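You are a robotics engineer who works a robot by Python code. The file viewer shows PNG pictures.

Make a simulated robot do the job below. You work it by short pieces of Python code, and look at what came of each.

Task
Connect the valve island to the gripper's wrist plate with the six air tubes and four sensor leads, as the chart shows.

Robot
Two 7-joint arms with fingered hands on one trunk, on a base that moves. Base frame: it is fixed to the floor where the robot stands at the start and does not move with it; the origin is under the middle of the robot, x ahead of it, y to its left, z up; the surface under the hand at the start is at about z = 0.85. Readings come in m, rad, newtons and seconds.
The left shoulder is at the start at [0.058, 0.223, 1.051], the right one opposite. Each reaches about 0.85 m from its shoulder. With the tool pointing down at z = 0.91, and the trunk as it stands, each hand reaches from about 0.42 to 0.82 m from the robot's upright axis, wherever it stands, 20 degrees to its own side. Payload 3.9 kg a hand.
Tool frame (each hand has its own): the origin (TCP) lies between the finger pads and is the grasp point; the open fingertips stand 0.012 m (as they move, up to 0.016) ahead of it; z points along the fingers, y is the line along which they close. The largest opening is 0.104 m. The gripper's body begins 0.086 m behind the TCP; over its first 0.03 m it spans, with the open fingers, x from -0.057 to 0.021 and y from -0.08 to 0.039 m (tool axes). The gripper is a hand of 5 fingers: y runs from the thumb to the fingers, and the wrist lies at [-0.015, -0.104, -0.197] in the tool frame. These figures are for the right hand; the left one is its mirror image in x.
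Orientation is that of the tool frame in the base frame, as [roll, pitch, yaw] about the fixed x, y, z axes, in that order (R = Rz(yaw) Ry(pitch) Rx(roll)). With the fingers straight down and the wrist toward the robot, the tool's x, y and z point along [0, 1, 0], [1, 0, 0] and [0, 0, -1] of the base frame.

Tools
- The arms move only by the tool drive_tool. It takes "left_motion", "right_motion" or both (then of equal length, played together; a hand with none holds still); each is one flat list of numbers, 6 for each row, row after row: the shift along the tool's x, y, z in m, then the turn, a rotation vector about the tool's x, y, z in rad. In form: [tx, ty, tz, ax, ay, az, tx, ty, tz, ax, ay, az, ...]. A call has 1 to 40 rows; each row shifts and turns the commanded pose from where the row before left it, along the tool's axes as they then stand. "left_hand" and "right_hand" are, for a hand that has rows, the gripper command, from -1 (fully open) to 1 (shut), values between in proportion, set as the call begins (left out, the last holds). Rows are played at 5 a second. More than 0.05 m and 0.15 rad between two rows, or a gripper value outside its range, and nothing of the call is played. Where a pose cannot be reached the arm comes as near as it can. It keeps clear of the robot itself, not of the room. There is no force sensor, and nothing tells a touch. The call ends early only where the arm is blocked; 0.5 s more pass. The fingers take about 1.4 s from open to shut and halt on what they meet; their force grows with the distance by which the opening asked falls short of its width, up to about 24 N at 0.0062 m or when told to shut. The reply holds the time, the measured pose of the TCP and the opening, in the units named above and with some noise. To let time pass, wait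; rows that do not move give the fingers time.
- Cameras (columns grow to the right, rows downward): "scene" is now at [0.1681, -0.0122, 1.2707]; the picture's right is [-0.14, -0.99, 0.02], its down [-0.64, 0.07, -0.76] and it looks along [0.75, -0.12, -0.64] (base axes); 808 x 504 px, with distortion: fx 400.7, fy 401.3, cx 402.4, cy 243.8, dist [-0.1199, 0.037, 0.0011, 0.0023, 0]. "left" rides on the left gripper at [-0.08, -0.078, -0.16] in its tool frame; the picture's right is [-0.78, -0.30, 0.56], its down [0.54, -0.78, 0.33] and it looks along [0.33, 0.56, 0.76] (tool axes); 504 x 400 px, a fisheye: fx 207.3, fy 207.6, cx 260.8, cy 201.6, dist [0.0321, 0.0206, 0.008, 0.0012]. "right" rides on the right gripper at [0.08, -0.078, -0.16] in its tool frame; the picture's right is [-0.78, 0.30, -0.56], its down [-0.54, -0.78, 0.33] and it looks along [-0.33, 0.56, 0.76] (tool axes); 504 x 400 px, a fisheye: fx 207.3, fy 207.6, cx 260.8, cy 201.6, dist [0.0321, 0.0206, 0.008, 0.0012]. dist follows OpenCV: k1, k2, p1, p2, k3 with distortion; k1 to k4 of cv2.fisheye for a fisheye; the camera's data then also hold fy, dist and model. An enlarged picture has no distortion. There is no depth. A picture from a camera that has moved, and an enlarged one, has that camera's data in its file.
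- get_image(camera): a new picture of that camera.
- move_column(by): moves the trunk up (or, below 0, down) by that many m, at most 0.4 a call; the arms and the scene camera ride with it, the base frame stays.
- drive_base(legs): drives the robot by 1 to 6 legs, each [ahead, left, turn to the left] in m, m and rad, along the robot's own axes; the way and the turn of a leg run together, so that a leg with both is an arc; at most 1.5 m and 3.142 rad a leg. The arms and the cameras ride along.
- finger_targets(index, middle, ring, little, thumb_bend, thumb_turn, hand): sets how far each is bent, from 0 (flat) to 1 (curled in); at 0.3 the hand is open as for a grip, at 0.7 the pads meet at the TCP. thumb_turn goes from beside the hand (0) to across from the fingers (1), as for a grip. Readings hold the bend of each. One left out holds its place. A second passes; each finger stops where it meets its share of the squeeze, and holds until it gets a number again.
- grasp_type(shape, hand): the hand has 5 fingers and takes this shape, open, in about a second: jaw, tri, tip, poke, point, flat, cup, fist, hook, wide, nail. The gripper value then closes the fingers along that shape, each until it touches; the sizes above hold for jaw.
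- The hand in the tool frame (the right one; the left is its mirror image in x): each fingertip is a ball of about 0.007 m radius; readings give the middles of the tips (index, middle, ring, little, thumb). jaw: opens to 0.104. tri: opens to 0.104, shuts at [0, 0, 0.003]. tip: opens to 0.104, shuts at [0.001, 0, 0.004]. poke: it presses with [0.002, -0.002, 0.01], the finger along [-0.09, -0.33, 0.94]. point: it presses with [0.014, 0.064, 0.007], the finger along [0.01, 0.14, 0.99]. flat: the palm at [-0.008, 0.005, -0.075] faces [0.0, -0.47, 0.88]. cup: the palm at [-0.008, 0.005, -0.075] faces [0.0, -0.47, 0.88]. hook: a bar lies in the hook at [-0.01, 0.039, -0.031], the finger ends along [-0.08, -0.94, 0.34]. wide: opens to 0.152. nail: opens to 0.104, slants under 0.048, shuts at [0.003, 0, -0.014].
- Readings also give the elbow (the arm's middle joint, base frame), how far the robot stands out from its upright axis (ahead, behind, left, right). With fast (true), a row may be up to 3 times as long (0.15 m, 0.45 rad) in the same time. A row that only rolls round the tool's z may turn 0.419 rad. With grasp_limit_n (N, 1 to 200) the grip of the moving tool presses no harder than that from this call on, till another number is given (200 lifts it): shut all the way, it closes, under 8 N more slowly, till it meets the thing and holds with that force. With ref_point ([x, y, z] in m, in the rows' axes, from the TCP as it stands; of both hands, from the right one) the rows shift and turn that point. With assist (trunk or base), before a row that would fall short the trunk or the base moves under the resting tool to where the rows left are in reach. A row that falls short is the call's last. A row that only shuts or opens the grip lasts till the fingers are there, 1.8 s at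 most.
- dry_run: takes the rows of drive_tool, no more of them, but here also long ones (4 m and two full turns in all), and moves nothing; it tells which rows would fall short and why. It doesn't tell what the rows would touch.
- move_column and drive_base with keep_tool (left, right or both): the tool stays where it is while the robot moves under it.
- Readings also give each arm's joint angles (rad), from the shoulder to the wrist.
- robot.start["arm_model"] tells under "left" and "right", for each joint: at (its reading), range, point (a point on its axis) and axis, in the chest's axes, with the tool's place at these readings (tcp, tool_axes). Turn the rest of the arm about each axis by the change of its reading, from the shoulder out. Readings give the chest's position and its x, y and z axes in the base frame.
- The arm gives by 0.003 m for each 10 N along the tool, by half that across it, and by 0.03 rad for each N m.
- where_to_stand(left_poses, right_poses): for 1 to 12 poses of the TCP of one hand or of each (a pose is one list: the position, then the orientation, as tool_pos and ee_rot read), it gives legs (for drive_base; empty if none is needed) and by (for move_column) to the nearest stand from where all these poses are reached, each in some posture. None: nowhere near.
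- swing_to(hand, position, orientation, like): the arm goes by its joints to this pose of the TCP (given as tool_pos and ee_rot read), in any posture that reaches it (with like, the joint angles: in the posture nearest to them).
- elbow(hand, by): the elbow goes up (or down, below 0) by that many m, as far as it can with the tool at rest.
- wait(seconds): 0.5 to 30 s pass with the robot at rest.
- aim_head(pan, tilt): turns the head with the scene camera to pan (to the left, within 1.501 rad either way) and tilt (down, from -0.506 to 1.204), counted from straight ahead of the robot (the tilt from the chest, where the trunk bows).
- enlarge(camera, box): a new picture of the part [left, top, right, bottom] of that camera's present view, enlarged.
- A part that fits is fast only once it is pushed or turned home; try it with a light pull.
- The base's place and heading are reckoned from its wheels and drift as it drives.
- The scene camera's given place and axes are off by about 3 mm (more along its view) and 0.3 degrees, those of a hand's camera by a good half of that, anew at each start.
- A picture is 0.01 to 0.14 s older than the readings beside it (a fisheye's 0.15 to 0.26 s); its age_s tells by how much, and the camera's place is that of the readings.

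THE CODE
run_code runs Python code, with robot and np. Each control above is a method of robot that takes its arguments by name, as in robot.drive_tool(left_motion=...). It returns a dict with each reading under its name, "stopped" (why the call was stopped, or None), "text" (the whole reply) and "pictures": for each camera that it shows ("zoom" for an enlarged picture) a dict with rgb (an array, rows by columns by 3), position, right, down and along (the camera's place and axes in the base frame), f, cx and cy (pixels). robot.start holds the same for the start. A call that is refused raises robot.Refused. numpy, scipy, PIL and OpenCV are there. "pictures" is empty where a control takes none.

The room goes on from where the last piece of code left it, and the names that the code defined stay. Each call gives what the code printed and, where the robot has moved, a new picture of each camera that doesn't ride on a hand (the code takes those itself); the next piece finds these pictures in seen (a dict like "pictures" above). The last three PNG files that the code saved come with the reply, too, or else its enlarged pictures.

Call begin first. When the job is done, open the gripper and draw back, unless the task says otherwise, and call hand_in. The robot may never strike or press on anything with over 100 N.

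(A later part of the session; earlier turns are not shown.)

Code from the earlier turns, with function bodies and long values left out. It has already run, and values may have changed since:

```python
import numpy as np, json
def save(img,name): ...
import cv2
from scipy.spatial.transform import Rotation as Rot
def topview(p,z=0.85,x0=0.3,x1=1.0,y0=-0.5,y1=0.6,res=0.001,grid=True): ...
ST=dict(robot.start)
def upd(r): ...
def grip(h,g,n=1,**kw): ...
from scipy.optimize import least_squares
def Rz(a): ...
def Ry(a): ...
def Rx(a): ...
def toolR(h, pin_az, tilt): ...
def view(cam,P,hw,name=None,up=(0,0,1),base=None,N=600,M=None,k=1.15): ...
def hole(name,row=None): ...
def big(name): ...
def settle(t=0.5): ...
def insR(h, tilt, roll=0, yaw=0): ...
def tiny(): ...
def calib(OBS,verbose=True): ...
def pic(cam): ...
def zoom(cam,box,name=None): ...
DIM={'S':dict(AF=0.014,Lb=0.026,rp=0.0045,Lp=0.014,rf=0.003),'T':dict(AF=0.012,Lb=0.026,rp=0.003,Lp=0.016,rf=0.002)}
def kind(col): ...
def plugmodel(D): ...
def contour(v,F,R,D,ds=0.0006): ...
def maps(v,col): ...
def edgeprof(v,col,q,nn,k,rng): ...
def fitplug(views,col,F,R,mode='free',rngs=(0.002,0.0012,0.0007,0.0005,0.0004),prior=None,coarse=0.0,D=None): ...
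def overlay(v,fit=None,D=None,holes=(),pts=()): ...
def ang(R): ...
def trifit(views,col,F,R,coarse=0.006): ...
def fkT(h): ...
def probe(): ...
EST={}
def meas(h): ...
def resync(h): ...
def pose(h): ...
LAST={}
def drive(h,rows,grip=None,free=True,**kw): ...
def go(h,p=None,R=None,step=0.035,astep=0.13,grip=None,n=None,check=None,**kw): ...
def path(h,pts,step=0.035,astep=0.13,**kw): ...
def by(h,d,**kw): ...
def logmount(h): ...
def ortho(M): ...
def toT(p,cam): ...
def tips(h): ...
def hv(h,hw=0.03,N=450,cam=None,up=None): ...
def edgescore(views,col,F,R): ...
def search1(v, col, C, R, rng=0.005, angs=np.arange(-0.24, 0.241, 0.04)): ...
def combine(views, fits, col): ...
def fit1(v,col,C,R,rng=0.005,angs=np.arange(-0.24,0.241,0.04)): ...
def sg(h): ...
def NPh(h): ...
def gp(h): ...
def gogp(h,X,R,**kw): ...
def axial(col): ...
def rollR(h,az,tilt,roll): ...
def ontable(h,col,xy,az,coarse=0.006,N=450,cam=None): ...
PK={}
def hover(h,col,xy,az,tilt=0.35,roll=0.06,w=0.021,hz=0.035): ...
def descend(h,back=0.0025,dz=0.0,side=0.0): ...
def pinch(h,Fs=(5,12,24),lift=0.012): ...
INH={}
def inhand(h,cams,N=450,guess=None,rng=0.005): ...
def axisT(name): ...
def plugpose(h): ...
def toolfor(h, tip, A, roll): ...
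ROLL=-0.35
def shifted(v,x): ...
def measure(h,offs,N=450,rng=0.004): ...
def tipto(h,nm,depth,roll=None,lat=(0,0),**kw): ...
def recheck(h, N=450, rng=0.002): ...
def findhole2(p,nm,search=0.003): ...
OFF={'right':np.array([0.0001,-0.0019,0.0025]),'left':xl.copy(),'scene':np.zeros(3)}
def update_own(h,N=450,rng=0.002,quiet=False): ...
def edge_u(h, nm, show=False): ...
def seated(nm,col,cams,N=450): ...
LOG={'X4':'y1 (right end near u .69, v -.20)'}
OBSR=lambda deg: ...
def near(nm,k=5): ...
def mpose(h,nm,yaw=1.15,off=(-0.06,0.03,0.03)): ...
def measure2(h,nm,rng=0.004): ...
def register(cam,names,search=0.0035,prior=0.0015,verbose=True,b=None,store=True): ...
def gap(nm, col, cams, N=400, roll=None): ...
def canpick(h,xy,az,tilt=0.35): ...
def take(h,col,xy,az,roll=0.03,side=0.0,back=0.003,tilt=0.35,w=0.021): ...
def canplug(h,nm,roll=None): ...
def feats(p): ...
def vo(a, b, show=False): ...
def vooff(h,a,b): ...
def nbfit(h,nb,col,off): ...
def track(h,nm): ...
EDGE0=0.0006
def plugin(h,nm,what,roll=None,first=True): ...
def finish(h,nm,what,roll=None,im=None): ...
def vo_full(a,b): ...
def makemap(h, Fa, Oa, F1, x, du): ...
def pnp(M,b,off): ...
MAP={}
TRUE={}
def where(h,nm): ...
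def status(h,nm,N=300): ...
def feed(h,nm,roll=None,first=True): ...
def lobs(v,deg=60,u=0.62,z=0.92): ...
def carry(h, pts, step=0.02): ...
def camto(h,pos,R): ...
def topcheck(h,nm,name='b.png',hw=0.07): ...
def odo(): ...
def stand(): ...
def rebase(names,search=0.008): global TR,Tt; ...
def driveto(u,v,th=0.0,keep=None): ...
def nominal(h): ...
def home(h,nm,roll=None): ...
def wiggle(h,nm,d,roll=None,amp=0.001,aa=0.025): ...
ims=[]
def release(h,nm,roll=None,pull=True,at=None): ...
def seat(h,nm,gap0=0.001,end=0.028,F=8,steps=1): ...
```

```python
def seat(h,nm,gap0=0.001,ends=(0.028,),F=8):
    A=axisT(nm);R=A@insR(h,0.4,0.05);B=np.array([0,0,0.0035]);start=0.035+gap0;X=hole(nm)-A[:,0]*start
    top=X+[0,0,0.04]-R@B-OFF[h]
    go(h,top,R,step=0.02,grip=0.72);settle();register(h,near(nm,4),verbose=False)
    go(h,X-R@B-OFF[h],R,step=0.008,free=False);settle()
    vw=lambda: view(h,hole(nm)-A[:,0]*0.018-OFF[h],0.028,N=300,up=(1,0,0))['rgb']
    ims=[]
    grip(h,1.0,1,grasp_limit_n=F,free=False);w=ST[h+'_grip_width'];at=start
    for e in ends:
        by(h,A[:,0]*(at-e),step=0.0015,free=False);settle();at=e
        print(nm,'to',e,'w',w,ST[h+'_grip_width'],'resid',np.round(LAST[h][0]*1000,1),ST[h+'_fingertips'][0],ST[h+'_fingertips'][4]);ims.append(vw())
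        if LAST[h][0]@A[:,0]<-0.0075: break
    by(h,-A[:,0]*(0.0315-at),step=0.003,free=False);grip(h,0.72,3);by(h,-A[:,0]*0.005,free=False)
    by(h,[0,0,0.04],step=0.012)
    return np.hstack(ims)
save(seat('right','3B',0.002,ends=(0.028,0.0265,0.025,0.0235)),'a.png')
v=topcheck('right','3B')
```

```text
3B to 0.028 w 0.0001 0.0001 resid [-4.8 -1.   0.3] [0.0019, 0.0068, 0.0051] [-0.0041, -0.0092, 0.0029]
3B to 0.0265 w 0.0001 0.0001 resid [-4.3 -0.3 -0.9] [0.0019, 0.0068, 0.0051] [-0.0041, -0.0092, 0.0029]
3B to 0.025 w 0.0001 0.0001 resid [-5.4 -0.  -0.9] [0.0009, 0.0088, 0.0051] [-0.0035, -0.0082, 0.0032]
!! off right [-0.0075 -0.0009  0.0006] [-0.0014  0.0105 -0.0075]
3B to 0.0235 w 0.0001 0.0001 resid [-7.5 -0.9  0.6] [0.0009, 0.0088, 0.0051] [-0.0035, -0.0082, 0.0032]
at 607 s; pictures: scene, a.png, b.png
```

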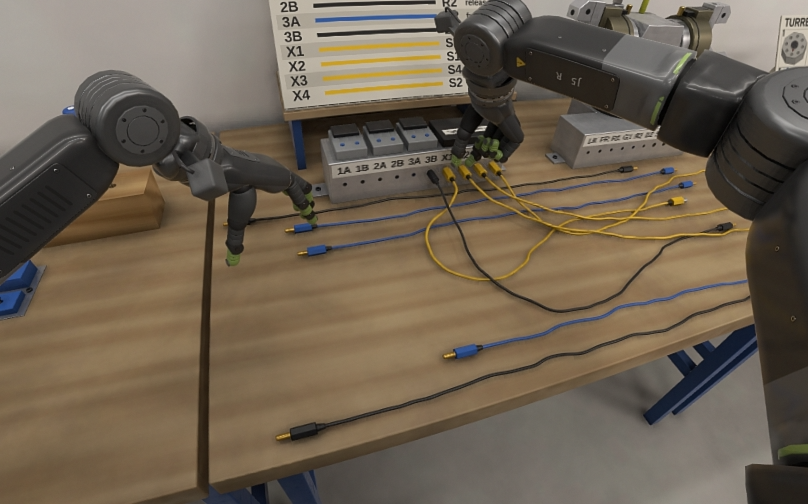

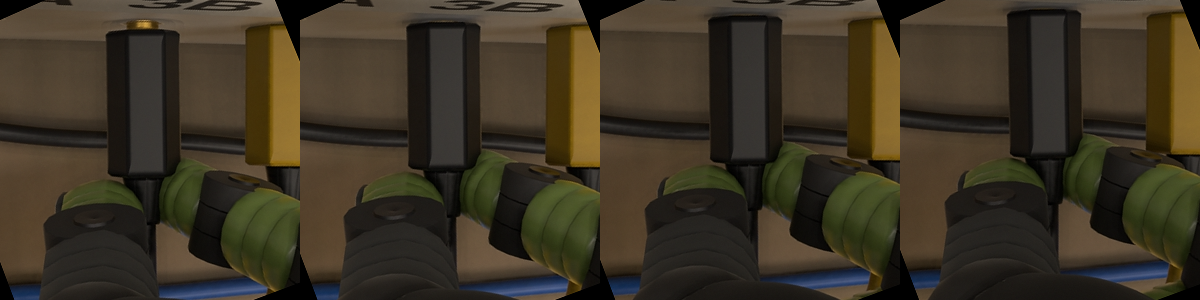

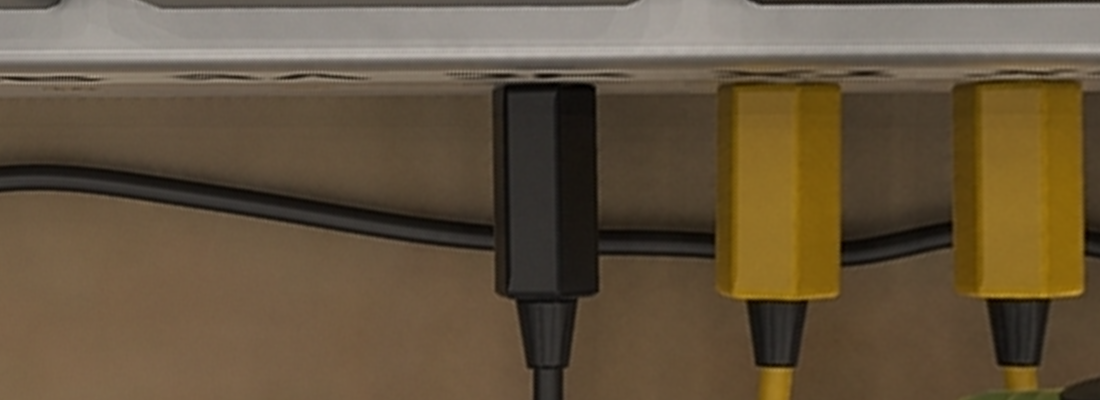

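```python
def home(h,nm,roll=None):
    Lp=DIM[kind(PK[h]['col'])]['Lp'];ims=[];last=-1
    for d in Lp+np.array([-0.004,0.001,0.004,0.006,0.0075,0.009,0.0105]):
        tipto(h,nm,d,roll,step=0.002,free=False);settle();im,dep=status(h,nm);ims.append(im)
        lag=-TRUE[h][0][0]
        if d>Lp+0.003 and dep>Lp-0.001 and dep-last<0.0006: break
        if lag>0.007 or d-lag-dep>0.005: break
        last=dep
    return ims,dep
def tonail(h):
    if ST[h+'_shape']!='nail': upd(robot.grasp_type(shape='nail',hand=h));grip(h,0.6,3)
go('right',[0.60,0.48,0.97],toolR('right',1.3,0.35));tonail('right')
go('left',[0.58,0.95,1.0],OBSR(70))
driveto(-0.03,0.77);rebase(['1A','1B','2A','2B','3A'])
for xy in((0.43,0.56),(0.385,0.76)): print(xy,canpick('right',xy,np.pi/2))
ok,im=take('right','b',(0.428,0.56),np.pi/2,w=0.019)
save(im,'a.png')
```

```text
stand [-0.029   0.7731 -0.0052] {'left': array([-2.4, -0.4, -0.7]), 'right': array([ 0.6, -1.2, -1.1])}
rebase [0.5 0.7 0.3] ['1A', '1B', '2A', '2B', '3A'] rms 0.04 stand [-0.0285  0.7735 -0.0049]
rebase [ 0.  0. -0.] ['1A', '1B', '2A', '2B', '3A'] rms 0.04 stand [-0.0285  0.7735 -0.0049]
(0.43, 0.56) every row is in reach
(0.385, 0.76) every row is in reach
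!! off right [-0.0005 -0.0047 -0.0044] [ 0.0001 -0.0013 -0.0012]
hover [0.4284 0.5597 0.8572] [89.4  0.   0. ] 0.99 w 0.0189
down [0.4265 0.5581 0.8572] [88.7  0.   0.2] 0.9 [ 0.0008  0.0004 -0.0013] [0.0025, 0.0168, -0.0131] [0.0018, -0.0181, -0.0144]
pinch [0.008, 0.0075, 0.0055, 0.0052] [0.0031, 0.0085, -0.0129] [0.0037, -0.0124, -0.0149]
at 630 s; pictures: scene, a.png
```

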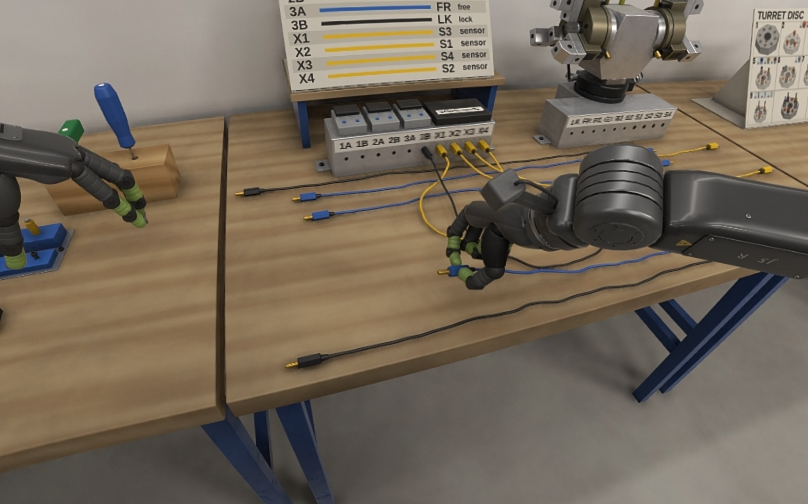

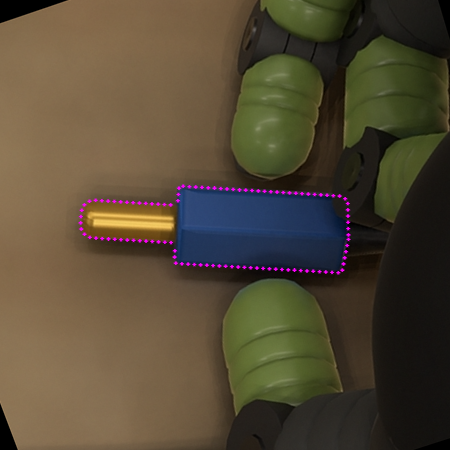

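```python
carry('right',[(0.47,0.56,0.92,1.3)])
driveto(0.05,0.78);rebase(['1A','1B','2A','2B','3A'])
carry('right',[(0.62,0.55,0.92,0.9)])
go('right',*mpose('right','3A',yaw=1.05),step=0.02,astep=0.1)
lobs(0.79)
save(measure2('right','3A'),'a.png');print(canplug('right','3A'))
```

```text
stand [0.0509 0.7764 0.0011] {'left': array([-2.2,  2.2, -0.6]), 'right': array([-0.9,  1.2,  0.4])}
rebase [0.2 0.8 1.6] ['1A', '1B', '2A', '2B'] rms 0.03 stand [0.0508 0.7762 0.0027]
rebase [-0.   0.   0.2] ['1A', '1B', '2A', '2B'] rms 0.03 stand [0.0507 0.776  0.0029]
reg right [ 0.7 -0.1  3.2] change [0.5 0.1 1.5] ['3A', '2B', '2A', '1B', '1A'] of 5 mrad 0.95 
reg left [0.2 0.8 0.8] change [0.4 1.  0.3] ['3A', '2B', '2A', '1B', '1A'] of 5 mrad 0.6 
resid [0.0003 0.0003] in hand [ 0.004  -0.0019 -0.0073] was [ 0.004  -0.0015 -0.0085] turn [-0.4 10.4  3.9] [0.84, 0.65, 0.73]
every row is in reach
at 640 s; pictures: scene, a.png
```

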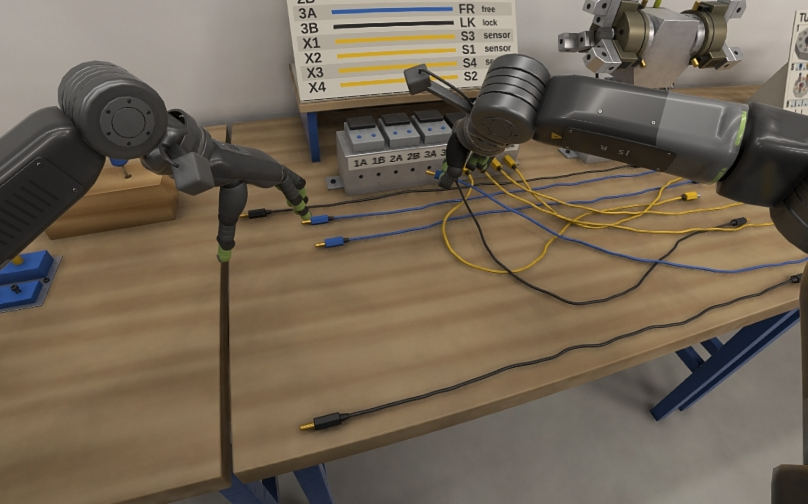

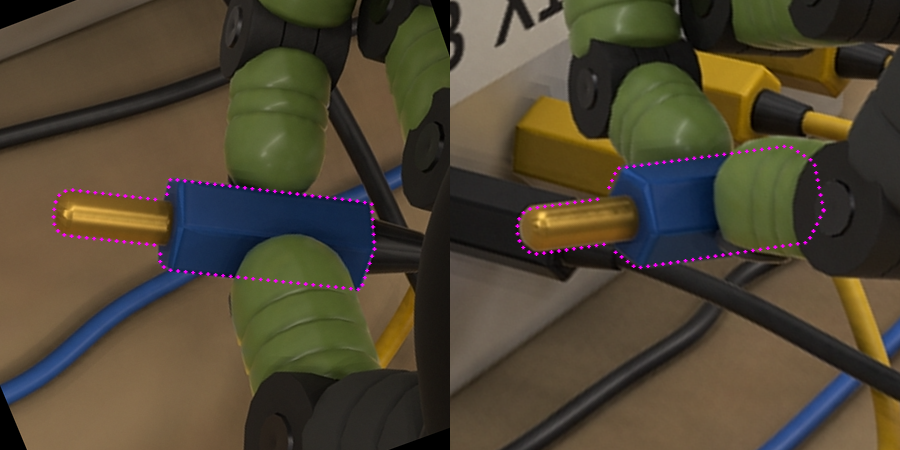

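```python
def finish(h,nm,what,roll=None,im=None):
    ims,dep=home(h,nm,roll);Lp=DIM[kind(PK[h]['col'])]['Lp']
    if dep<Lp-0.0045:
        print('not home');tipto(h,nm,dep+0.002,roll,step=0.002,free=False);save(np.hstack(ims[-4:]),'a.png');return False
    at=(plugpose(h)['tip']+OFF[h]+TRUE[h][0]-hole(nm))@axisT(nm)[:,0]-0.002
    im2=release(h,nm,roll,pull=dep>Lp-0.001,at=at);LOG[nm]=what
    for c in('right','left','scene'): register(c,near(nm,4),verbose=False)
    g=gap(nm,PK[h]['col'],[h,'left' if h=='right' else 'right','scene'],N=300,roll=roll)
    save(np.hstack([ims[-1],g]),'a.png');return True
plugin('right','3A','b3 (right end near u .46, v -.12)')
```

```text
reg right [0.2 0.1 2.2] change [-0.5  0.2 -1. ] ['3A', '2B', '2A', '1B', '1A'] of 5 mrad 0.91 
recheck tip mm [-0.  -0.1  0.1] axis deg [ 0.  -0.2  0.2] 0.84 w 0.0048
reg right [-0.2 -0.5  2.5] change [-0.4 -0.5  0.3] ['3A', '2B', '2A', '1B', '1A'] of 5 mrad 0.39 
recheck tip mm [-0.2  0.   0.1] axis deg [ 0.  -0.1  0.1] 0.84 w 0.0048
recheck tip mm [-0.5  0.1  0.1] axis deg [-0.   0.1 -0.1] 0.85 w 0.0048
vo [ 0.   0.   1.4  0.4 -0.5 -0.8] 254 sd [0.09 0.11] edge -1.6 (0.10)
  tip [-6.   -0.11  1.51] 207 chest z 1.0577
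  tip [-1.87  0.54  0.74] 153 chest z 1.0577
  tip [-1.78  0.59  0.92] 143 chest z 1.0577
  tip [-0.46  0.69 -0.52] 144 chest z 1.0577
  tip [-0.49  0.04 -0.82] 155 chest z 1.0577
  tip [-1.55 -0.28 -0.13] 153 chest z 1.0577
cmd 2.0 hand [ 2.7  0.9 -1.9] n 135 rear moved [ 0.1 -0.2  0.2] inl 0.53 -> depth 2.8 w 0.0037 chest z 1.0588
cmd 5.0 hand [ 5.5 -1.7 -1.7] n 135 rear moved [ 1.8 -1.5  0.6] inl 0.43 -> depth 7.3 w 0.0044 chest z 1.0588
cmd 11.0 hand [11.2  0.6 -1.1] n 118 rear moved [-3.2  0.5  1. ] inl 0.36 -> depth 8.0 w 0.0049 chest z 1.0591
cmd 16.0 hand [14.9 -0.3 -1.4] n 104 rear moved [-3.1  0.5  1. ] inl 0.28 -> depth 11.8 w 0.0049 chest z 1.0585
cmd 19.0 hand [16.3 -0.2 -1.2] n 106 rear moved [-2.9  0.4  1. ] inl 0.28 -> depth 13.4 w 0.005 chest z 1.0579
cmd 21.0 hand [19.8 -0.1 -1.3] n 105 rear moved [-3.2  0.5  1. ] inl 0.23 -> depth 16.6 w 0.0053 chest z 1.0588
cmd 22.5 hand [20.6 -0.4 -1.3] n 103 rear moved [-3.2  0.5  1. ] inl 0.23 -> depth 17.4 w 0.0053 chest z 1.0589
cmd 24.0 hand [20.7  0.4 -1. ] n 101 rear moved [-3.6  0.5  1.3] inl 0.22 -> depth 17.1 w 0.0053 chest z 1.0596
cmd 16.2 hand [18.6 -0.8 -1.1] n 114 rear moved [-1.3  0.3  0.3] inl 0.24 -> depth 17.3 w 0.0063 chest z 1.0593
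3A body front at [ 0.1 -0.1  0.2] centre [ 0.1 -0.   0. ] [ -0.1   0.6 -20.9] 0.91
at 674 s; pictures: scene, a.png
```

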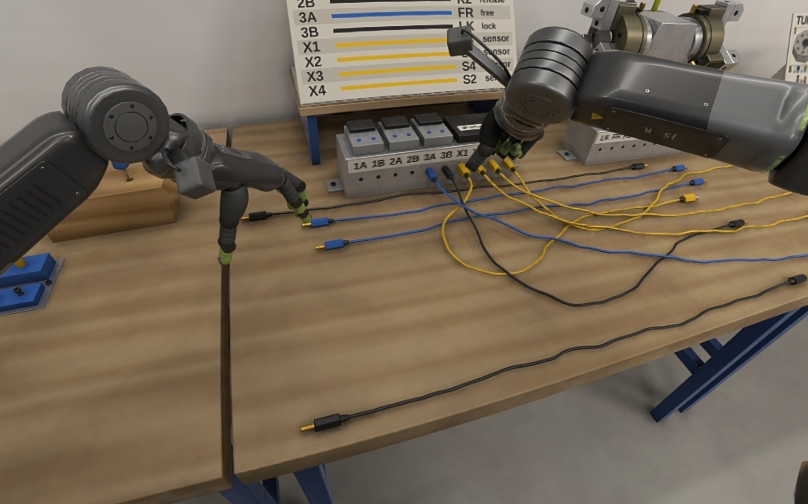

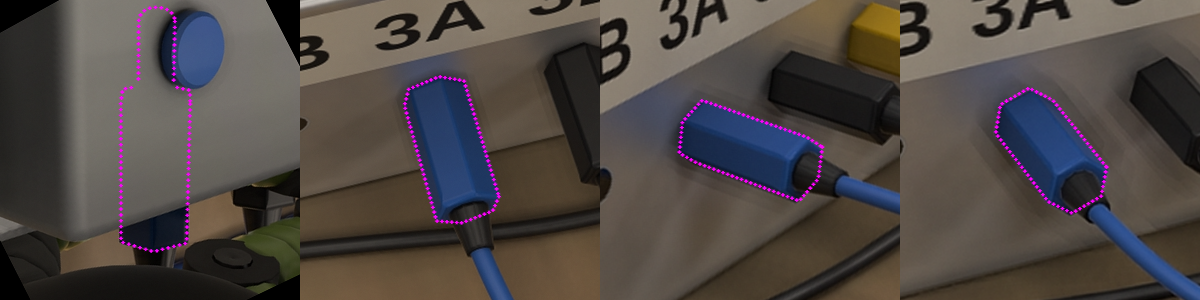

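```python
go('right',[0.60,0.52,0.97],toolR('right',1.3,0.35))
go('left',[0.58,1.06,1.04],OBSR(75))
driveto(-0.04,0.79);rebase(['1A','1B','2A','2B'])
t=canpick('right',(0.385,0.76),np.pi/2);print(t)
if t.startswith('every'):
    ok,im=take('right','k',(0.384,0.76),np.pi/2,w=0.019)
    if ok:
        carry('right',[(0.44,0.75,0.91,1.3)])
        driveto(0.05,0.81);rebase(['1A','1B','2A','2B'])
        carry('right',[(0.60,0.70,0.91,0.8),(0.66,0.61,0.915,0.6)])
        go('right',*mpose('right','2B',yaw=1.05),step=0.02,astep=0.1)
        lobs(0.82)
        save(np.hstack([im,measure2('right','2B')]),'a.png');print(canplug('right','2B'))
```

```text
stand [-0.0423  0.7856  0.0039] {'left': array([ 1.9,  2.7, -0.5]), 'right': array([-1.7,  1.9, -0.7])}
rebase [-0.5  0.7  0.5] ['1A', '1B', '2A', '2B'] rms 0.03 stand [-0.0429  0.7859  0.0043]
rebase [-0.   0.   0.3] ['1A', '1B', '2A', '2B'] rms 0.04 stand [-0.043   0.7857  0.0047]
every row is in reach
hover [0.3841 0.7576 0.8572] [90.8 -0.   0. ] 0.83 w 0.0197
down [0.3825 0.7572 0.8572] [88.9  0.   0. ] 0.63 [ 0.0012  0.001  -0.0011] [0.003, 0.0162, -0.0135] [0.0023, -0.0189, -0.0144]
pinch [0.0096, 0.0094, 0.0083, 0.0072] [0.0031, 0.0095, -0.0139] [0.0033, -0.0124, -0.0149]
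stand [0.0458 0.8164 0.0037] {'left': array([ 5.1, -3.2, -1.5]), 'right': array([ 2.5, -4.5, -2.2])}
rebase: nothing seen
!! off right [ 0.0031 -0.0061 -0.001 ] [-0.0026  0.0031  0.0015]
!! off left [ 0.0016 -0.006   0.0002] [ 0.0032 -0.0004 -0.0049]
reg right [ 1.3 -0.8  1.5] change [ 1.9  1.8 -0.4] ['2B', '2A', '1B', '1A'] of 4 mrad 0.3 
reg left [0.  1.  0.2] change [-0.3 -0.3 -0.6] ['2B', '2A', '1B', '1A'] of 4 mrad 0.23 
resid [0.0005 0.0005] in hand [ 0.0047 -0.002  -0.0082] was [ 0.004  -0.0015 -0.0085] turn [0.6 7.  2.4] [0.84, 0.62, 0.6]
every row is in reach
at 708 s; pictures: scene, a.png
```

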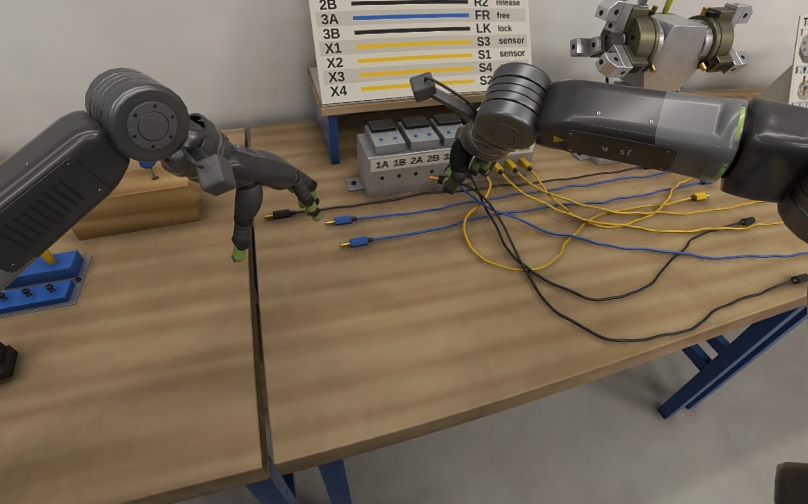

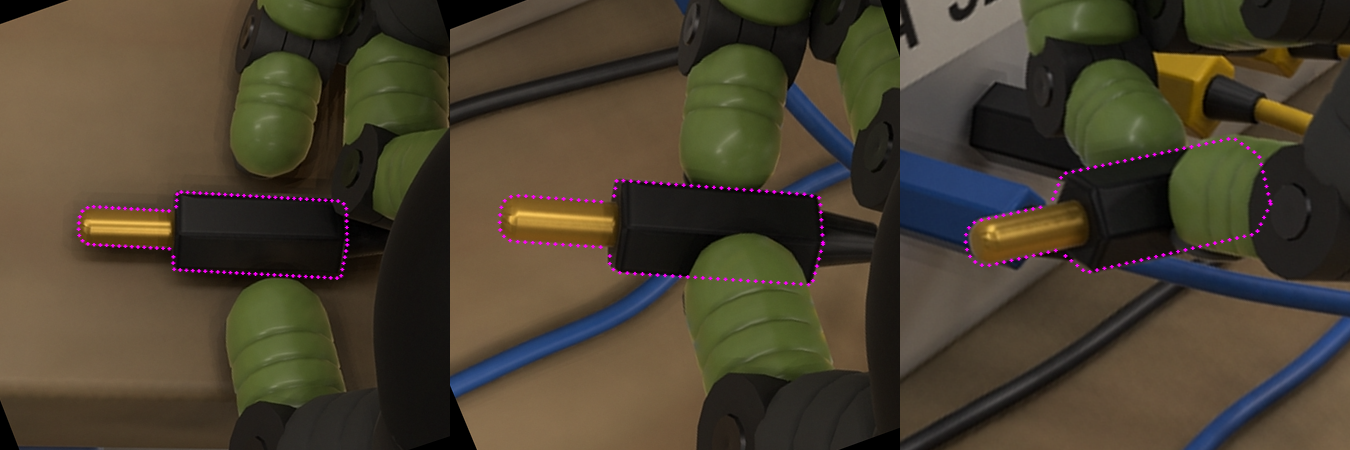

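```python
plugin('right','2B','k3 (right end near u .39, v .02)')
```

```text
reg right [0.  0.7 2. ] change [-1.2  1.5  0.5] ['2B', '2A', '1B', '1A'] of 4 mrad 1.34 
recheck tip mm [-0.2 -0.6  0.7] axis deg [-0.1 -1.5  1.4] 0.81 w 0.006
reg right [ 0.3 -0.6  1.1] change [ 0.3 -1.3 -0.9] ['2B', '2A', '1B', '1A'] of 4 mrad 0.91 
recheck tip mm [-0. -0.  0.] axis deg [ 0.  -0.1  0.1] 0.78 w 0.006
recheck tip mm [-0.1  0.1 -0.1] axis deg [-0.   0.2 -0.2] 0.81 w 0.006
vo [-0.   0.5 -0.4  0.3 -0.7 -0.5] 251 sd [0.12 0.1 ] edge 0.9 (0.09)
  tip [-3.79 -0.01 -0.93] 212 chest z 1.0587
  tip [-0.7   0.18 -1.15] 149 chest z 1.0587
  tip [-0.33  0.68 -0.25] 141 chest z 1.0587
  tip [-1.91  0.94  0.37] 153 chest z 1.0587
  tip [-1.85  1.    0.38] 156 chest z 1.0587
  tip [-2.01 -0.18  0.67] 152 chest z 1.0587
  tip [-1.88 -0.12  0.04] 154 chest z 1.0587
cmd 2.0 hand [ 0.6 -0.4 -0.8] n 150 rear moved [-0.7  0.2  0. ] inl 0.67 -> depth -0.1 w 0.006 chest z 1.0587
cmd 5.0 hand [ 5.1 -1.2 -0.3] n 132 rear moved [-1.8 -0.   0.7] inl 0.57 -> depth 3.3 w 0.0061 chest z 1.0587
cmd 11.0 hand [ 9.5 -1.1 -0.4] n 126 rear moved [-1.1  0.1  0.4] inl 0.43 -> depth 8.4 w 0.0061 chest z 1.0587
cmd 16.0 hand [12.2 -1.   0.1] n 124 rear moved [-2.1 -0.4  1.2] inl 0.41 -> depth 10.1 w 0.0058 chest z 1.0588
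cmd 19.0 hand [13.9 -0.9 -0.1] n 115 rear moved [-3.  -0.   1.2] inl 0.33 -> depth 10.9 w 0.0061 chest z 1.0588
!! off right [-0.0061  0.0002 -0.0002] [-0.0017  0.0028 -0.0009]
cmd 21.0 hand [14.9 -0.7 -0.3] n 125 rear moved [-3.3  0.3  1. ] inl 0.30 -> depth 11.6 w 0.0061 chest z 1.0585
cmd 22.5 hand [18.4 -0.6 -0.5] n 113 rear moved [-2.9  0.2  0.9] inl 0.25 -> depth 15.5 w 0.0062 chest z 1.0591
cmd 24.0 hand [18.6 -0.6 -0.2] n 120 rear moved [-3.   0.2  1. ] inl 0.24 -> depth 15.6 w 0.0062 chest z 1.0579
cmd 14.1 hand [15.  -0.6  0.3] n 119 rear moved [ 0.1  0.3 -0.4] inl 0.26 -> depth 15.2 w 0.0068 chest z 1.0589
2B body front at [ 0.3 -0.1  0.3] centre [ 0.3 -0.4  0.1] [  1.2   0.7 -18.9] 0.87
at 742 s; pictures: scene, a.png
```

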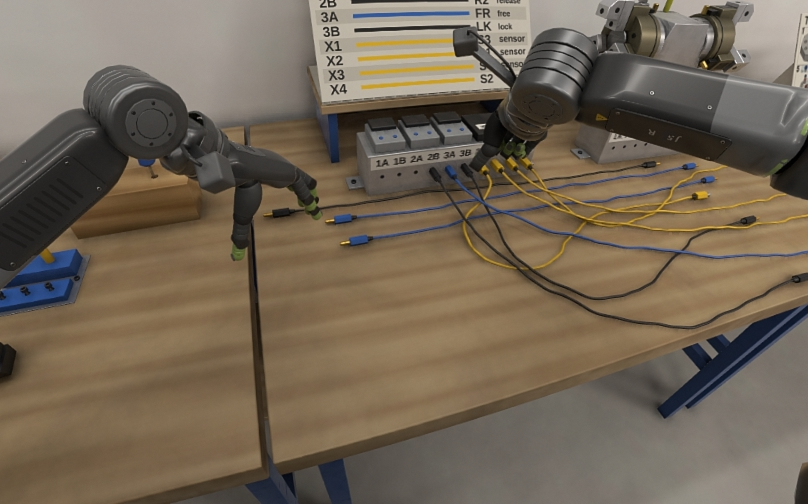

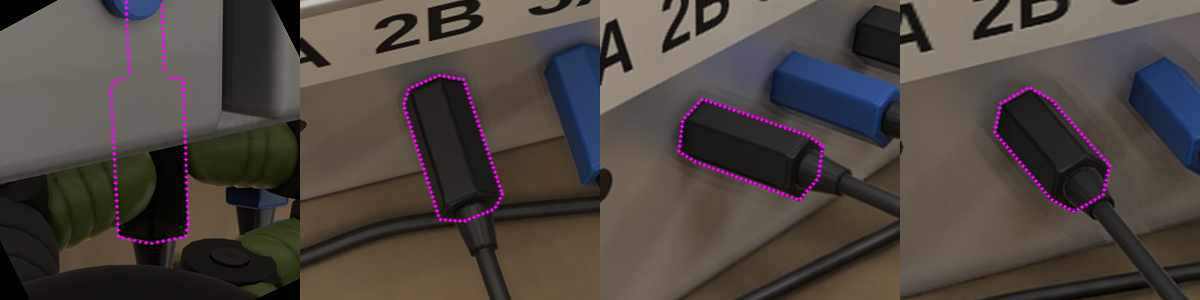

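```python
KEY={'right':[],'left':[]}
def refine_by_keys(h,nm,fs):
    # height from pictures taken at the ports before, the rest from the holes in view
    F=pic(h);b=shifted(F,OFF[h]);zs=[]
    for K in KEY[h][-2:]:
        L=np.linalg.norm(K['position']-b['position'])
        if not 0.015<L<0.1: continue
        x,ni,n,sd,_=vo(K,b);print('  key',np.round(x*1000,1),ni,np.round(sd[2]*1000,2))
        if ni>40: zs.append(x[2])
    if not zs: return
    G=[f for f in fs if f['ok']];o=b['position'];z0=np.mean(zs)
    def res(x):
        out=[x/0.002,[(x[2]-z0)/0.00025]]
        for f in G:
            X=hole(f['name'])-(o+x);out.append((X-f['d']*(f['d']@X))/(0.0008*np.linalg.norm(X)))
        return np.concatenate(out)
    x=least_squares(res,np.zeros(3),x_scale=1e-3).x;OFF[h]=OFF[h]+x;print('  by keys',np.round(x*1000,1),'->',np.round(OFF[h]*1000,1))
def feed(h,nm,roll=None,first=True,bias=(0,0)):
    if first: tipto(h,nm,-0.058,roll,lat=(0,0.025),step=0.02,astep=0.1)
    tipto(h,nm,-0.057,roll,step=0.012,free=False);settle()
    few=len(near(nm))<=2
    ok,fs=register(h,near(nm));update_own(h,rng=0.003)
    if few: refine_by_keys(h,nm,fs)
    hist=[OFF[h].copy()]
    tipto(h,nm,-0.046,roll,step=0.008,free=False);settle()
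    ok,fs=register(h,near(nm),0.003)
    if few: refine_by_keys(h,nm,fs)
    Fa,Oa=pic(h),OFF[h].copy();v0,f0=update_own(h)
    if not ok: print('no registration');return overlay(v0,f0),-1
    feats(Fa);KEY[h].append(shifted(Fa,Oa))
    hist.append(Oa);OFF[h]=np.mean(hist,0)
    tipto(h,nm,-0.005,roll,step=0.01,free=False);settle()
    v,f=update_own(h);ims=[cv2.resize(overlay(v0,f0),(300,300)),cv2.resize(overlay(v,f),(300,300))]
    F1=pic(h);x,ni,sd,_,_=vo_full(Fa,F1);keep=OFF[h].copy()
    OFF[h]=Oa+x[:3]+np.cross(x[3:],hole(nm)-F1['position'])*[1,0,0];e,c=edge_u(h,nm)
    du=(e+EDGE0)*1.0 if c>0.04 and abs(e+EDGE0)<0.0025 else 0.0
    print('vo',np.round(x*1000,1),ni,'sd',np.round(sd[1:3]*1000,2),'edge %.1f (%.2f)'%(e*1000,c))
    MAP[h]=makemap(h,Fa,Oa,F1,x,du*0.7);OFF[h]=keep;log=[]
    for it in range(7):
        err,o,n=where(h,nm);hist.append(OFF[h]+o);log.append(np.round(err*1000,1).tolist())
        if it and np.hypot(err[1]-bias[0],err[2]-bias[1])<0.0006: break
        OFF[h]=np.mean(hist[-5:],0)
        tipto(h,nm,-0.0018+0.0004*(it%2),roll,lat=bias,step=0.002,free=False);settle()
    print('  tip',log)
    for d in(0.0025,0.0055):
        tipto(h,nm,d,roll,lat=bias,step=0.0012,free=False);settle();im,dep=status(h,nm);ims.append(im)
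        if dep<d-0.0032: break
    return np.hstack(ims),dep
def plugin(h,nm,what,roll=None,first=True,bias=(0,0)):
    t=canplug(h,nm,roll)
    if not t.startswith('every'): print(t);tiny();return False
    im,dep=feed(h,nm,roll,first,bias)
    if dep<0.0025:
        print('did not enter')
        if dep>-1: tipto(h,nm,-0.006,roll,step=0.003,free=False)
        save(im,'a.png');return False
    return finish(h,nm,what,roll,im)
def driveto(u,v,th=0.0):
    s0=stand();d=Rz(-s0[2])@np.array([u-s0[0],v-s0[1],0])
    r=upd(robot.drive_base(legs=[[float(d[0]),float(d[1]),float(th-s0[2])]]));settle();s1=stand()
    R=Rz(s1[2]-s0[2])
    for h in EST:
        E=EST[h];E['p']=R@(E['p']-np.r_[s0[:2],0])+np.r_[s1[:2],0];E['R']=R@E['R']
    ep=np.mean([meas(h)[0]-EST[h]['p'] for h in EST],0)*[1,1,0];ez=np.mean([Rot.from_matrix(meas(h)[1]@EST[h]['R'].T).as_rotvec()[2] for h in EST])
    for h in EST:
        E=EST[h];E['p']=E['p']+0.8*ep;E['R']=Rz(0.5*ez)@E['R'];E['vp']+=0.0012**2;E['vr']+=0.002**2
    print('stand',s1,'fix',np.round(ep*1000,1),round(ez,4))
go('right',[0.62,0.52,0.97],toolR('right',1.3,0.35))
go('left',[0.58,1.06,1.04],OBSR(75))
driveto(0.05,0.85);upd(robot.aim_head(pan=-0.4,tilt=0.6));settle();rebase(['1A','1B','2A','LK','R1'])
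t=canpick('right',(0.646,0.705),np.pi/2);print(t)
if t.startswith('every'):
    ok,im=take('right','b',(0.646,0.705),np.pi/2,w=0.019)
    if ok:
        carry('right',[(0.63,0.70,0.91,1.1),(0.66,0.65,0.915,0.6)])
        go('right',*mpose('right','2A',yaw=1.05),step=0.02,astep=0.1)
        lobs(0.85)
        save(np.hstack([im,measure2('right','2A')]),'a.png');print(canplug('right','2A'))
```

```text
stand [ 0.0539  0.8504 -0.0083] fix [-1.9  4.9 -0. ] 0.0078
rebase [0.2 0.4 1.2] ['1A', '1B', '2A', 'LK', 'R1'] rms 0.41 stand [ 0.0535  0.85   -0.0071]
rebase [ 0.  -0.   0.1] ['1A', '1B', '2A', 'LK', 'R1'] rms 0.4 stand [ 0.0535  0.8499 -0.007 ]
every row is in reach
hover [0.6421 0.7088 0.8572] [90.3 -0.   0. ] 0.61 w 0.0184
down [0.6426 0.7035 0.8572] [89.8  0.   0.2] 0.86 [-0.0006  0.0013 -0.0003] [0.0027, 0.0171, -0.0139] [0.0015, -0.0168, -0.0151]
pinch [0.0081, 0.0069, 0.006, 0.006] [0.0046, 0.0091, -0.0136] [0.0025, -0.0128, -0.0148]
reg right [ 0.6 -0.3  1.1] change [-0.3  0.4 -0.2] ['2A', '1B', '1A'] of 3 mrad 0.13 
reg left [0.4 0.3 1.7] change [ 0.3 -0.8  1.6] ['2A', '1B', '1A'] of 3 mrad 0.28 
resid [0.0004 0.0004] in hand [ 0.0011 -0.002  -0.0087] was [ 0.004  -0.0015 -0.0085] turn [-1.7  9.4  3.5] [0.84, 0.63, 0.68]
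every row is in reach
at 771 s; pictures: scene, a.png
```

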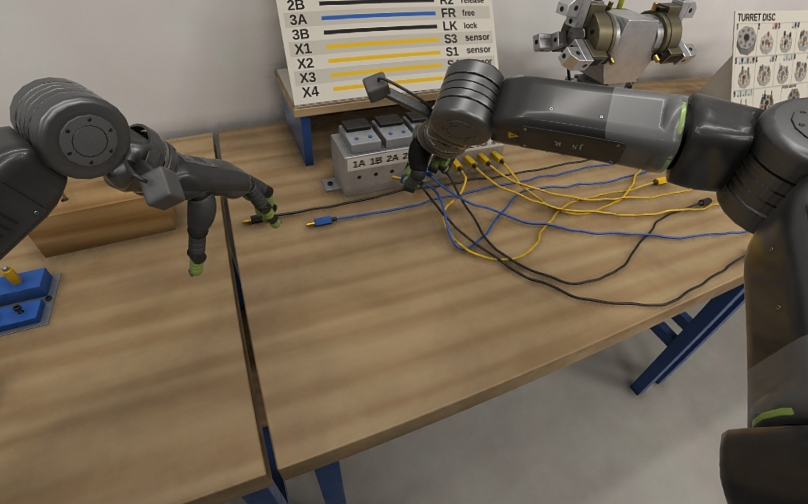

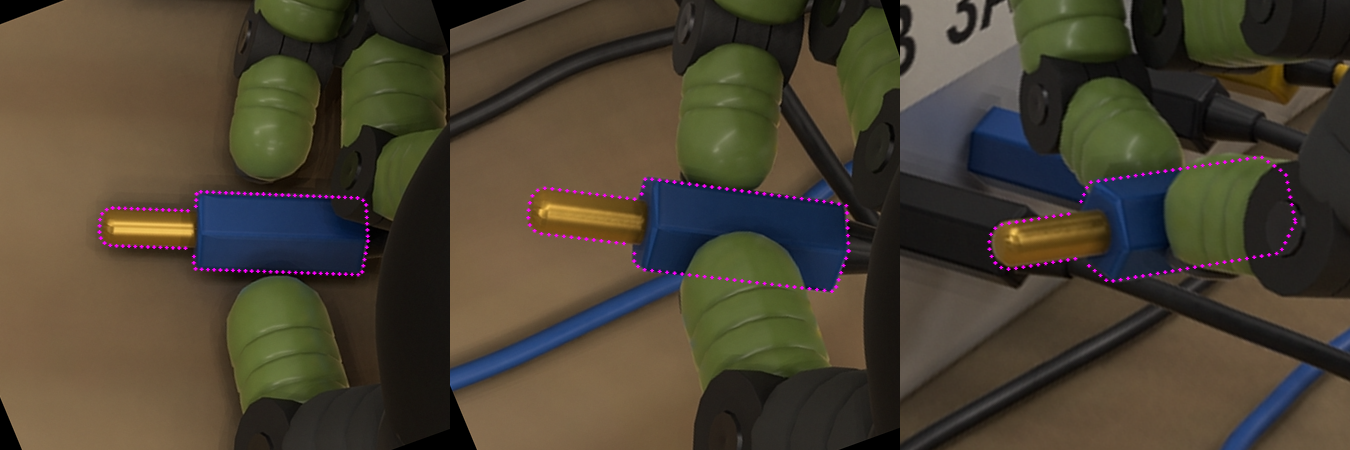

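```python
def regrip(h,nm,back,dep,roll=None):
    A=axisT(nm);err,o,n=where(h,nm);cmd=(plugpose(h)['tip']+OFF[h]-hole(nm))@A[:,0]
    tipto(h,nm,dep+0.0015,roll,step=0.002,free=False)
    grip(h,0.66,3);C,Rt=INH[h];INH[h]=(C+Rt[:,0]*back,Rt)
    tipto(h,nm,dep,roll,step=0.003,free=False);settle()
    grip(h,1.0,1,grasp_limit_n=6,free=False);grip(h,1.0,2,grasp_limit_n=24,free=False);settle()
    print('regrip w',ST[h+'_grip_width'],ST[h+'_fingertips'][0],ST[h+'_fingertips'][4])
    return status(h,nm)
im,dep=feed('right','2A')
if dep>0.0025:
    tipto('right','2A',0.0105,step=0.002,free=False);settle();im1,dep=status('right','2A')
    im2,dep=regrip('right','2A',0.0045,dep)
    im=np.hstack([im[:,300:600],im1,im2])
save(im,'a.png')
```

```text
reg right [1.5 1.7 1.2] change [0.9 2.  0.1] ['2A', '1B', '1A'] of 3 mrad 0.63 
recheck tip mm [-0.1  0.1 -0. ] axis deg [-0.   0.1 -0.1] 0.84 w 0.0056
reg right [0.6 1.1 2. ] change [-0.9 -0.6  0.7] ['2A', '1B', '1A'] of 3 mrad 0.63 
recheck tip mm [-0.3  0.   0.1] axis deg [ 0. -0.  0.] 0.84 w 0.0056
recheck tip mm [-0.5  0.1  0.1] axis deg [-0.  0. -0.] 0.82 w 0.0056
vo [ 0.  -0.7  1.3  4.5 -4.8  4.6] 238 sd [0.11 0.11] edge -1.7 (0.10)
  tip [[-5.1, -0.5, 1.0], [-1.5, -1.2, 0.7], [-1.6, -1.0, 0.8], [-2.3, -0.3, 0.3]]
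cmd 2.5 hand [3.2 1.  0.2] n 138 rear moved [-0.1  0.5 -0.4] inl 0.54 -> depth 3.1 w 0.0053 chest z 1.0554
cmd 5.5 hand [6.1 1.1 0.1] n 123 rear moved [-0.6  0.8 -0.5] inl 0.47 -> depth 5.5 w 0.0057 chest z 1.0541
cmd 10.5 hand [8.3 0.9 0.1] n 125 rear moved [-0.7  0.8 -0.4] inl 0.42 -> depth 7.5 w 0.0051 chest z 1.0541
regrip w 0.0039 [0.004, 0.009, -0.013] [0.0029, -0.0133, -0.0138]
cmd 7.5 hand [ 6.8  0.9 -0.1] n 141 rear moved [-0.1  1.3 -1.2] inl 0.48 -> depth 6.7 w 0.0039 chest z 1.0554
at 794 s; pictures: scene, a.png
```

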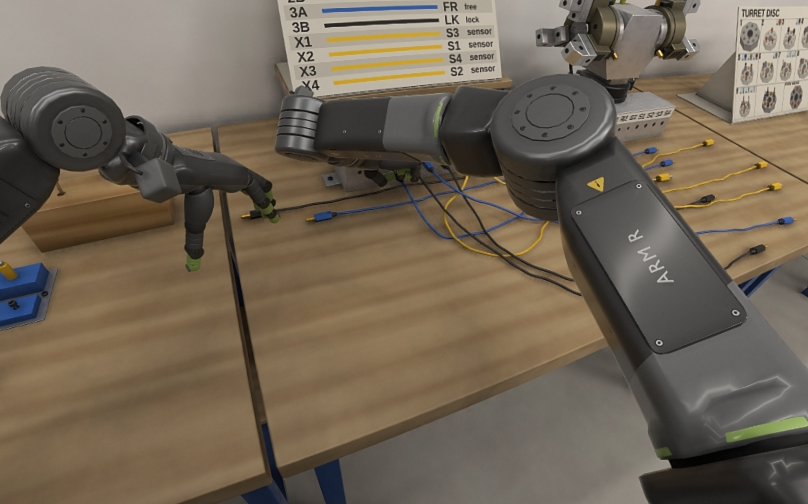

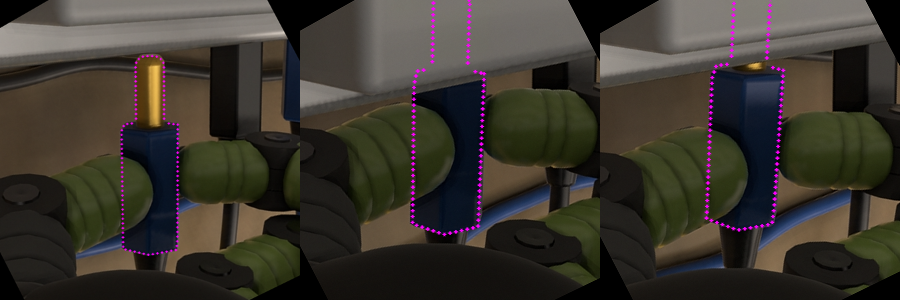

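```python
finish('right','2A','b2 (right end near u .65, v -.04)')
```

```text
cmd 11.0 hand [8.8 0.8 0.2] n 132 rear moved [-0.4  1.2 -1. ] inl 0.43 -> depth 8.4 w 0.0039 chest z 1.0552
cmd 16.0 hand [12.1  0.3  0.2] n 141 rear moved [-1.   1.  -0.6] inl 0.37 -> depth 11.1 w 0.0039 chest z 1.055
cmd 19.0 hand [13.9 -0.1  0.5] n 124 rear moved [-1.6  1.  -0.3] inl 0.32 -> depth 12.3 w 0.0039 chest z 1.0548
!! off right [-0.0062 -0.0012  0.0013] [ 0.0006 -0.0018 -0.0021]
cmd 21.0 hand [15.  -0.2  0.7] n 116 rear moved [-2.   0.9 -0. ] inl 0.31 -> depth 13.0 w 0.0039 chest z 1.0548
!! off right [-0.0061 -0.0016  0.0002] [ 0.0008 -0.0038 -0.0031]
cmd 22.5 hand [17.7 -0.   0.9] n 112 rear moved [-2.1  0.9  0. ] inl 0.26 -> depth 15.6 w 0.0038 chest z 1.0548
cmd 24.0 hand [19.   0.1  0.8] n 117 rear moved [-2.1  1.  -0. ] inl 0.25 -> depth 16.9 w 0.004 chest z 1.0548
cmd 25.5 hand [19.4  0.1  0.9] n 108 rear moved [-2.3  0.9  0.1] inl 0.25 -> depth 17.1 w 0.004 chest z 1.0556
cmd 14.9 hand [14.8  1.4  0.6] n 126 rear moved [ 1.6  0.2 -0.9] inl 0.24 -> depth 16.4 w 0.0061 chest z 1.0551
2A body front at [ 0.   0.1 -0.2] centre [ 0.   0.4 -0.3] [ -1.3   0.5 -20.5] 0.91
at 812 s; pictures: scene, a.png
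```

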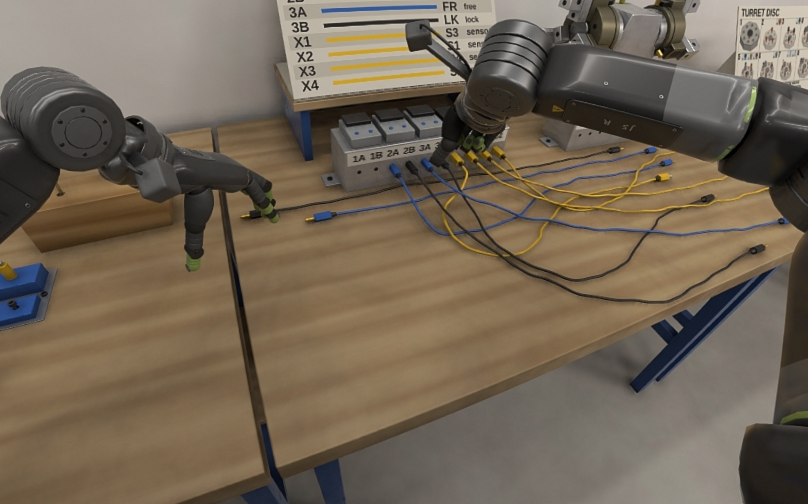

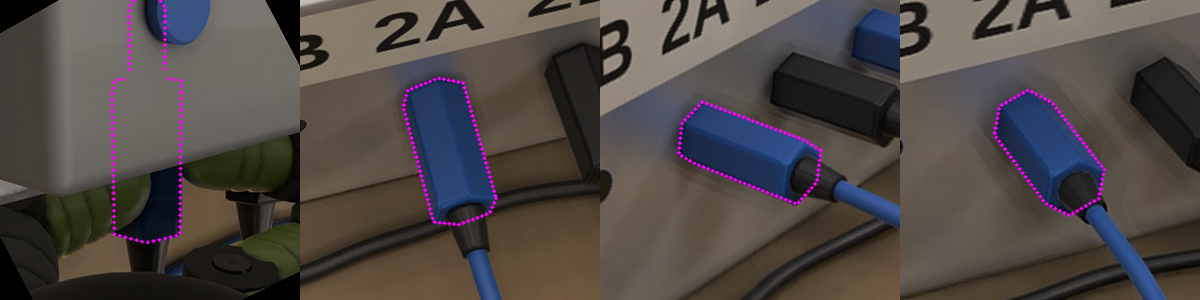

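```python
def take(h,col,xy,az,roll=0.03,side=0.0,back=0.0035,tilt=0.35,w=None,lift=0.045):
    w=w or (0.021 if col=='y' else 0.019)
    v,f=hover(h,col,xy,az,roll=roll,tilt=tilt,w=w)
    if f['inl']<0.75:
        best=(f['inl'],v,f)
        for dx in(-0.006,0.006):
            d=f['R'][:,0]*dx;v2,f2=ontable(h,col,(f['C']+d)[:2],f['az'],0.006)
            if f2['inl']>best[0]: best=(f2['inl'],v2,f2)
        _,v,f=best;PK[h]['f']=f;print('refit',f['C'],round(f['inl'],2))
    if f['inl']<0.6: print('poor fit');return False,overlay(v,f)
    v2,f2=descend(h,side=side,back=back)
    ok=pinch(h)
    if ok: nominal(h);by(h,[0,0,lift],step=0.012)
    return ok,overlay(v2,f2)
go('left',[0.50,1.2,1.10],OBSR(45))
go('right',[0.66,0.70,0.97],toolR('right',1.4,0.35))
t=canpick('right',(0.736,0.81),np.pi/2);print(t)
if t.startswith('every'):
    ok,im=take('right','k',(0.736,0.811),np.pi/2)
    if ok:
        carry('right',[(0.72,0.84,0.95,1.6),(0.68,0.92,0.95,1.7),(0.665,0.955,0.95,1.7)],step=0.012)
        upd(robot.aim_head(pan=-0.6,tilt=0.55));settle();S=pic('scene');Rr=pic('right')
        save(np.hstack([im,cv2.resize(topview(S,z=0.855,x0=0.4,x1=0.85,y0=-0.1,y1=0.9),(1000,450))]),'a.png')
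```

```text
every row is in reach
hover [0.7382 0.8098 0.8572] [89.1  0.   0.1] 0.86 w 0.0189
down [0.7376 0.8122 0.8572] [89.9  0.   0.2] 0.83 [ 0.0001 -0.0007  0.0025] [0.0027, 0.0172, -0.0128] [0.0026, -0.0166, -0.0144]
pinch [0.007, 0.007, 0.0061, 0.0054] [0.0054, 0.008, -0.0127] [0.0025, -0.0125, -0.0129]
at 837 s; pictures: scene, a.png
```

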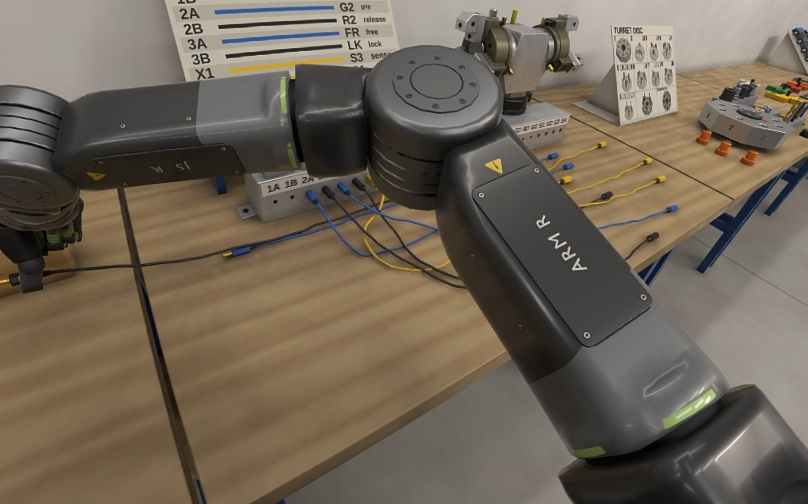

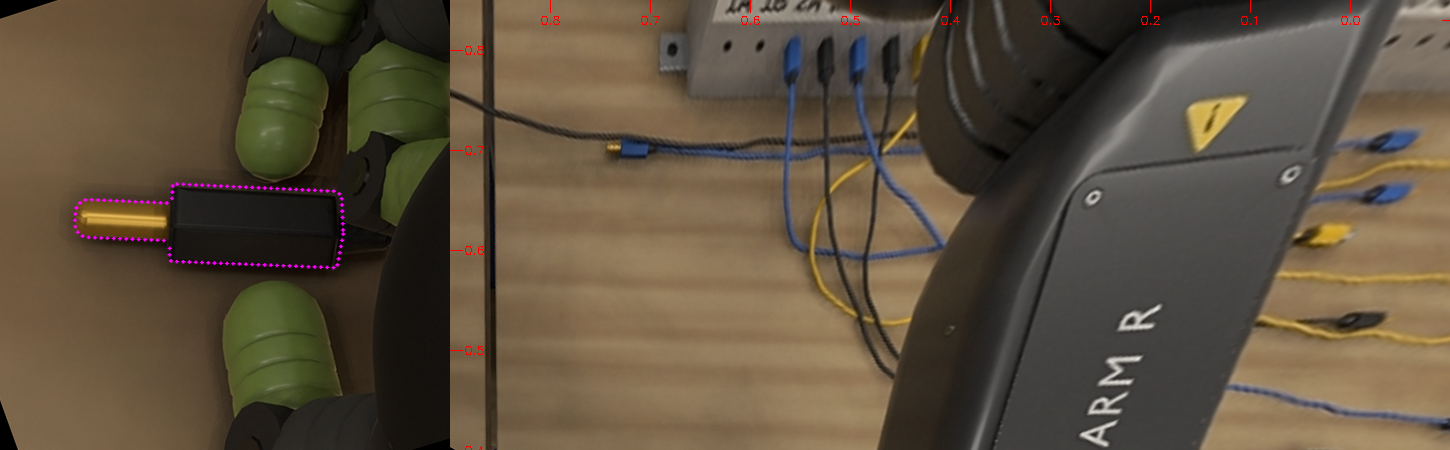

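```python
carry('right',[(0.63,0.89,1.05,1.7),(0.54,0.89,1.04,1.7),(0.52,0.80,0.97,1.5),(0.55,0.70,0.93,1.1),(0.64,0.64,0.92,0.7)],step=0.015)
go('right',*mpose('right','1B',yaw=1.05),step=0.02,astep=0.1)
go('left',[0.58,1.06,1.04],OBSR(70));lobs(0.87)
save(measure2('right','1B'),'a.png');print(canplug('right','1B'))
```

```text
reg right [ 0.4 -1.7  2.4] change [ 0.7 -0.6  0.6] ['1B', '1A'] of 2 mrad 0.25 
reg left [0.9 1.3 1.2] change [ 0.4  0.7 -0.4] ['1B', '1A'] of 2 mrad 0.2 
resid [0.0004 0.0004] in hand [ 0.0043 -0.0029 -0.0057] was [ 0.004  -0.0015 -0.0085] turn [-1.3 10.8 -0.6] [0.71, 0.57, 0.67]
every row is in reach
at 853 s; pictures: scene, a.png
```

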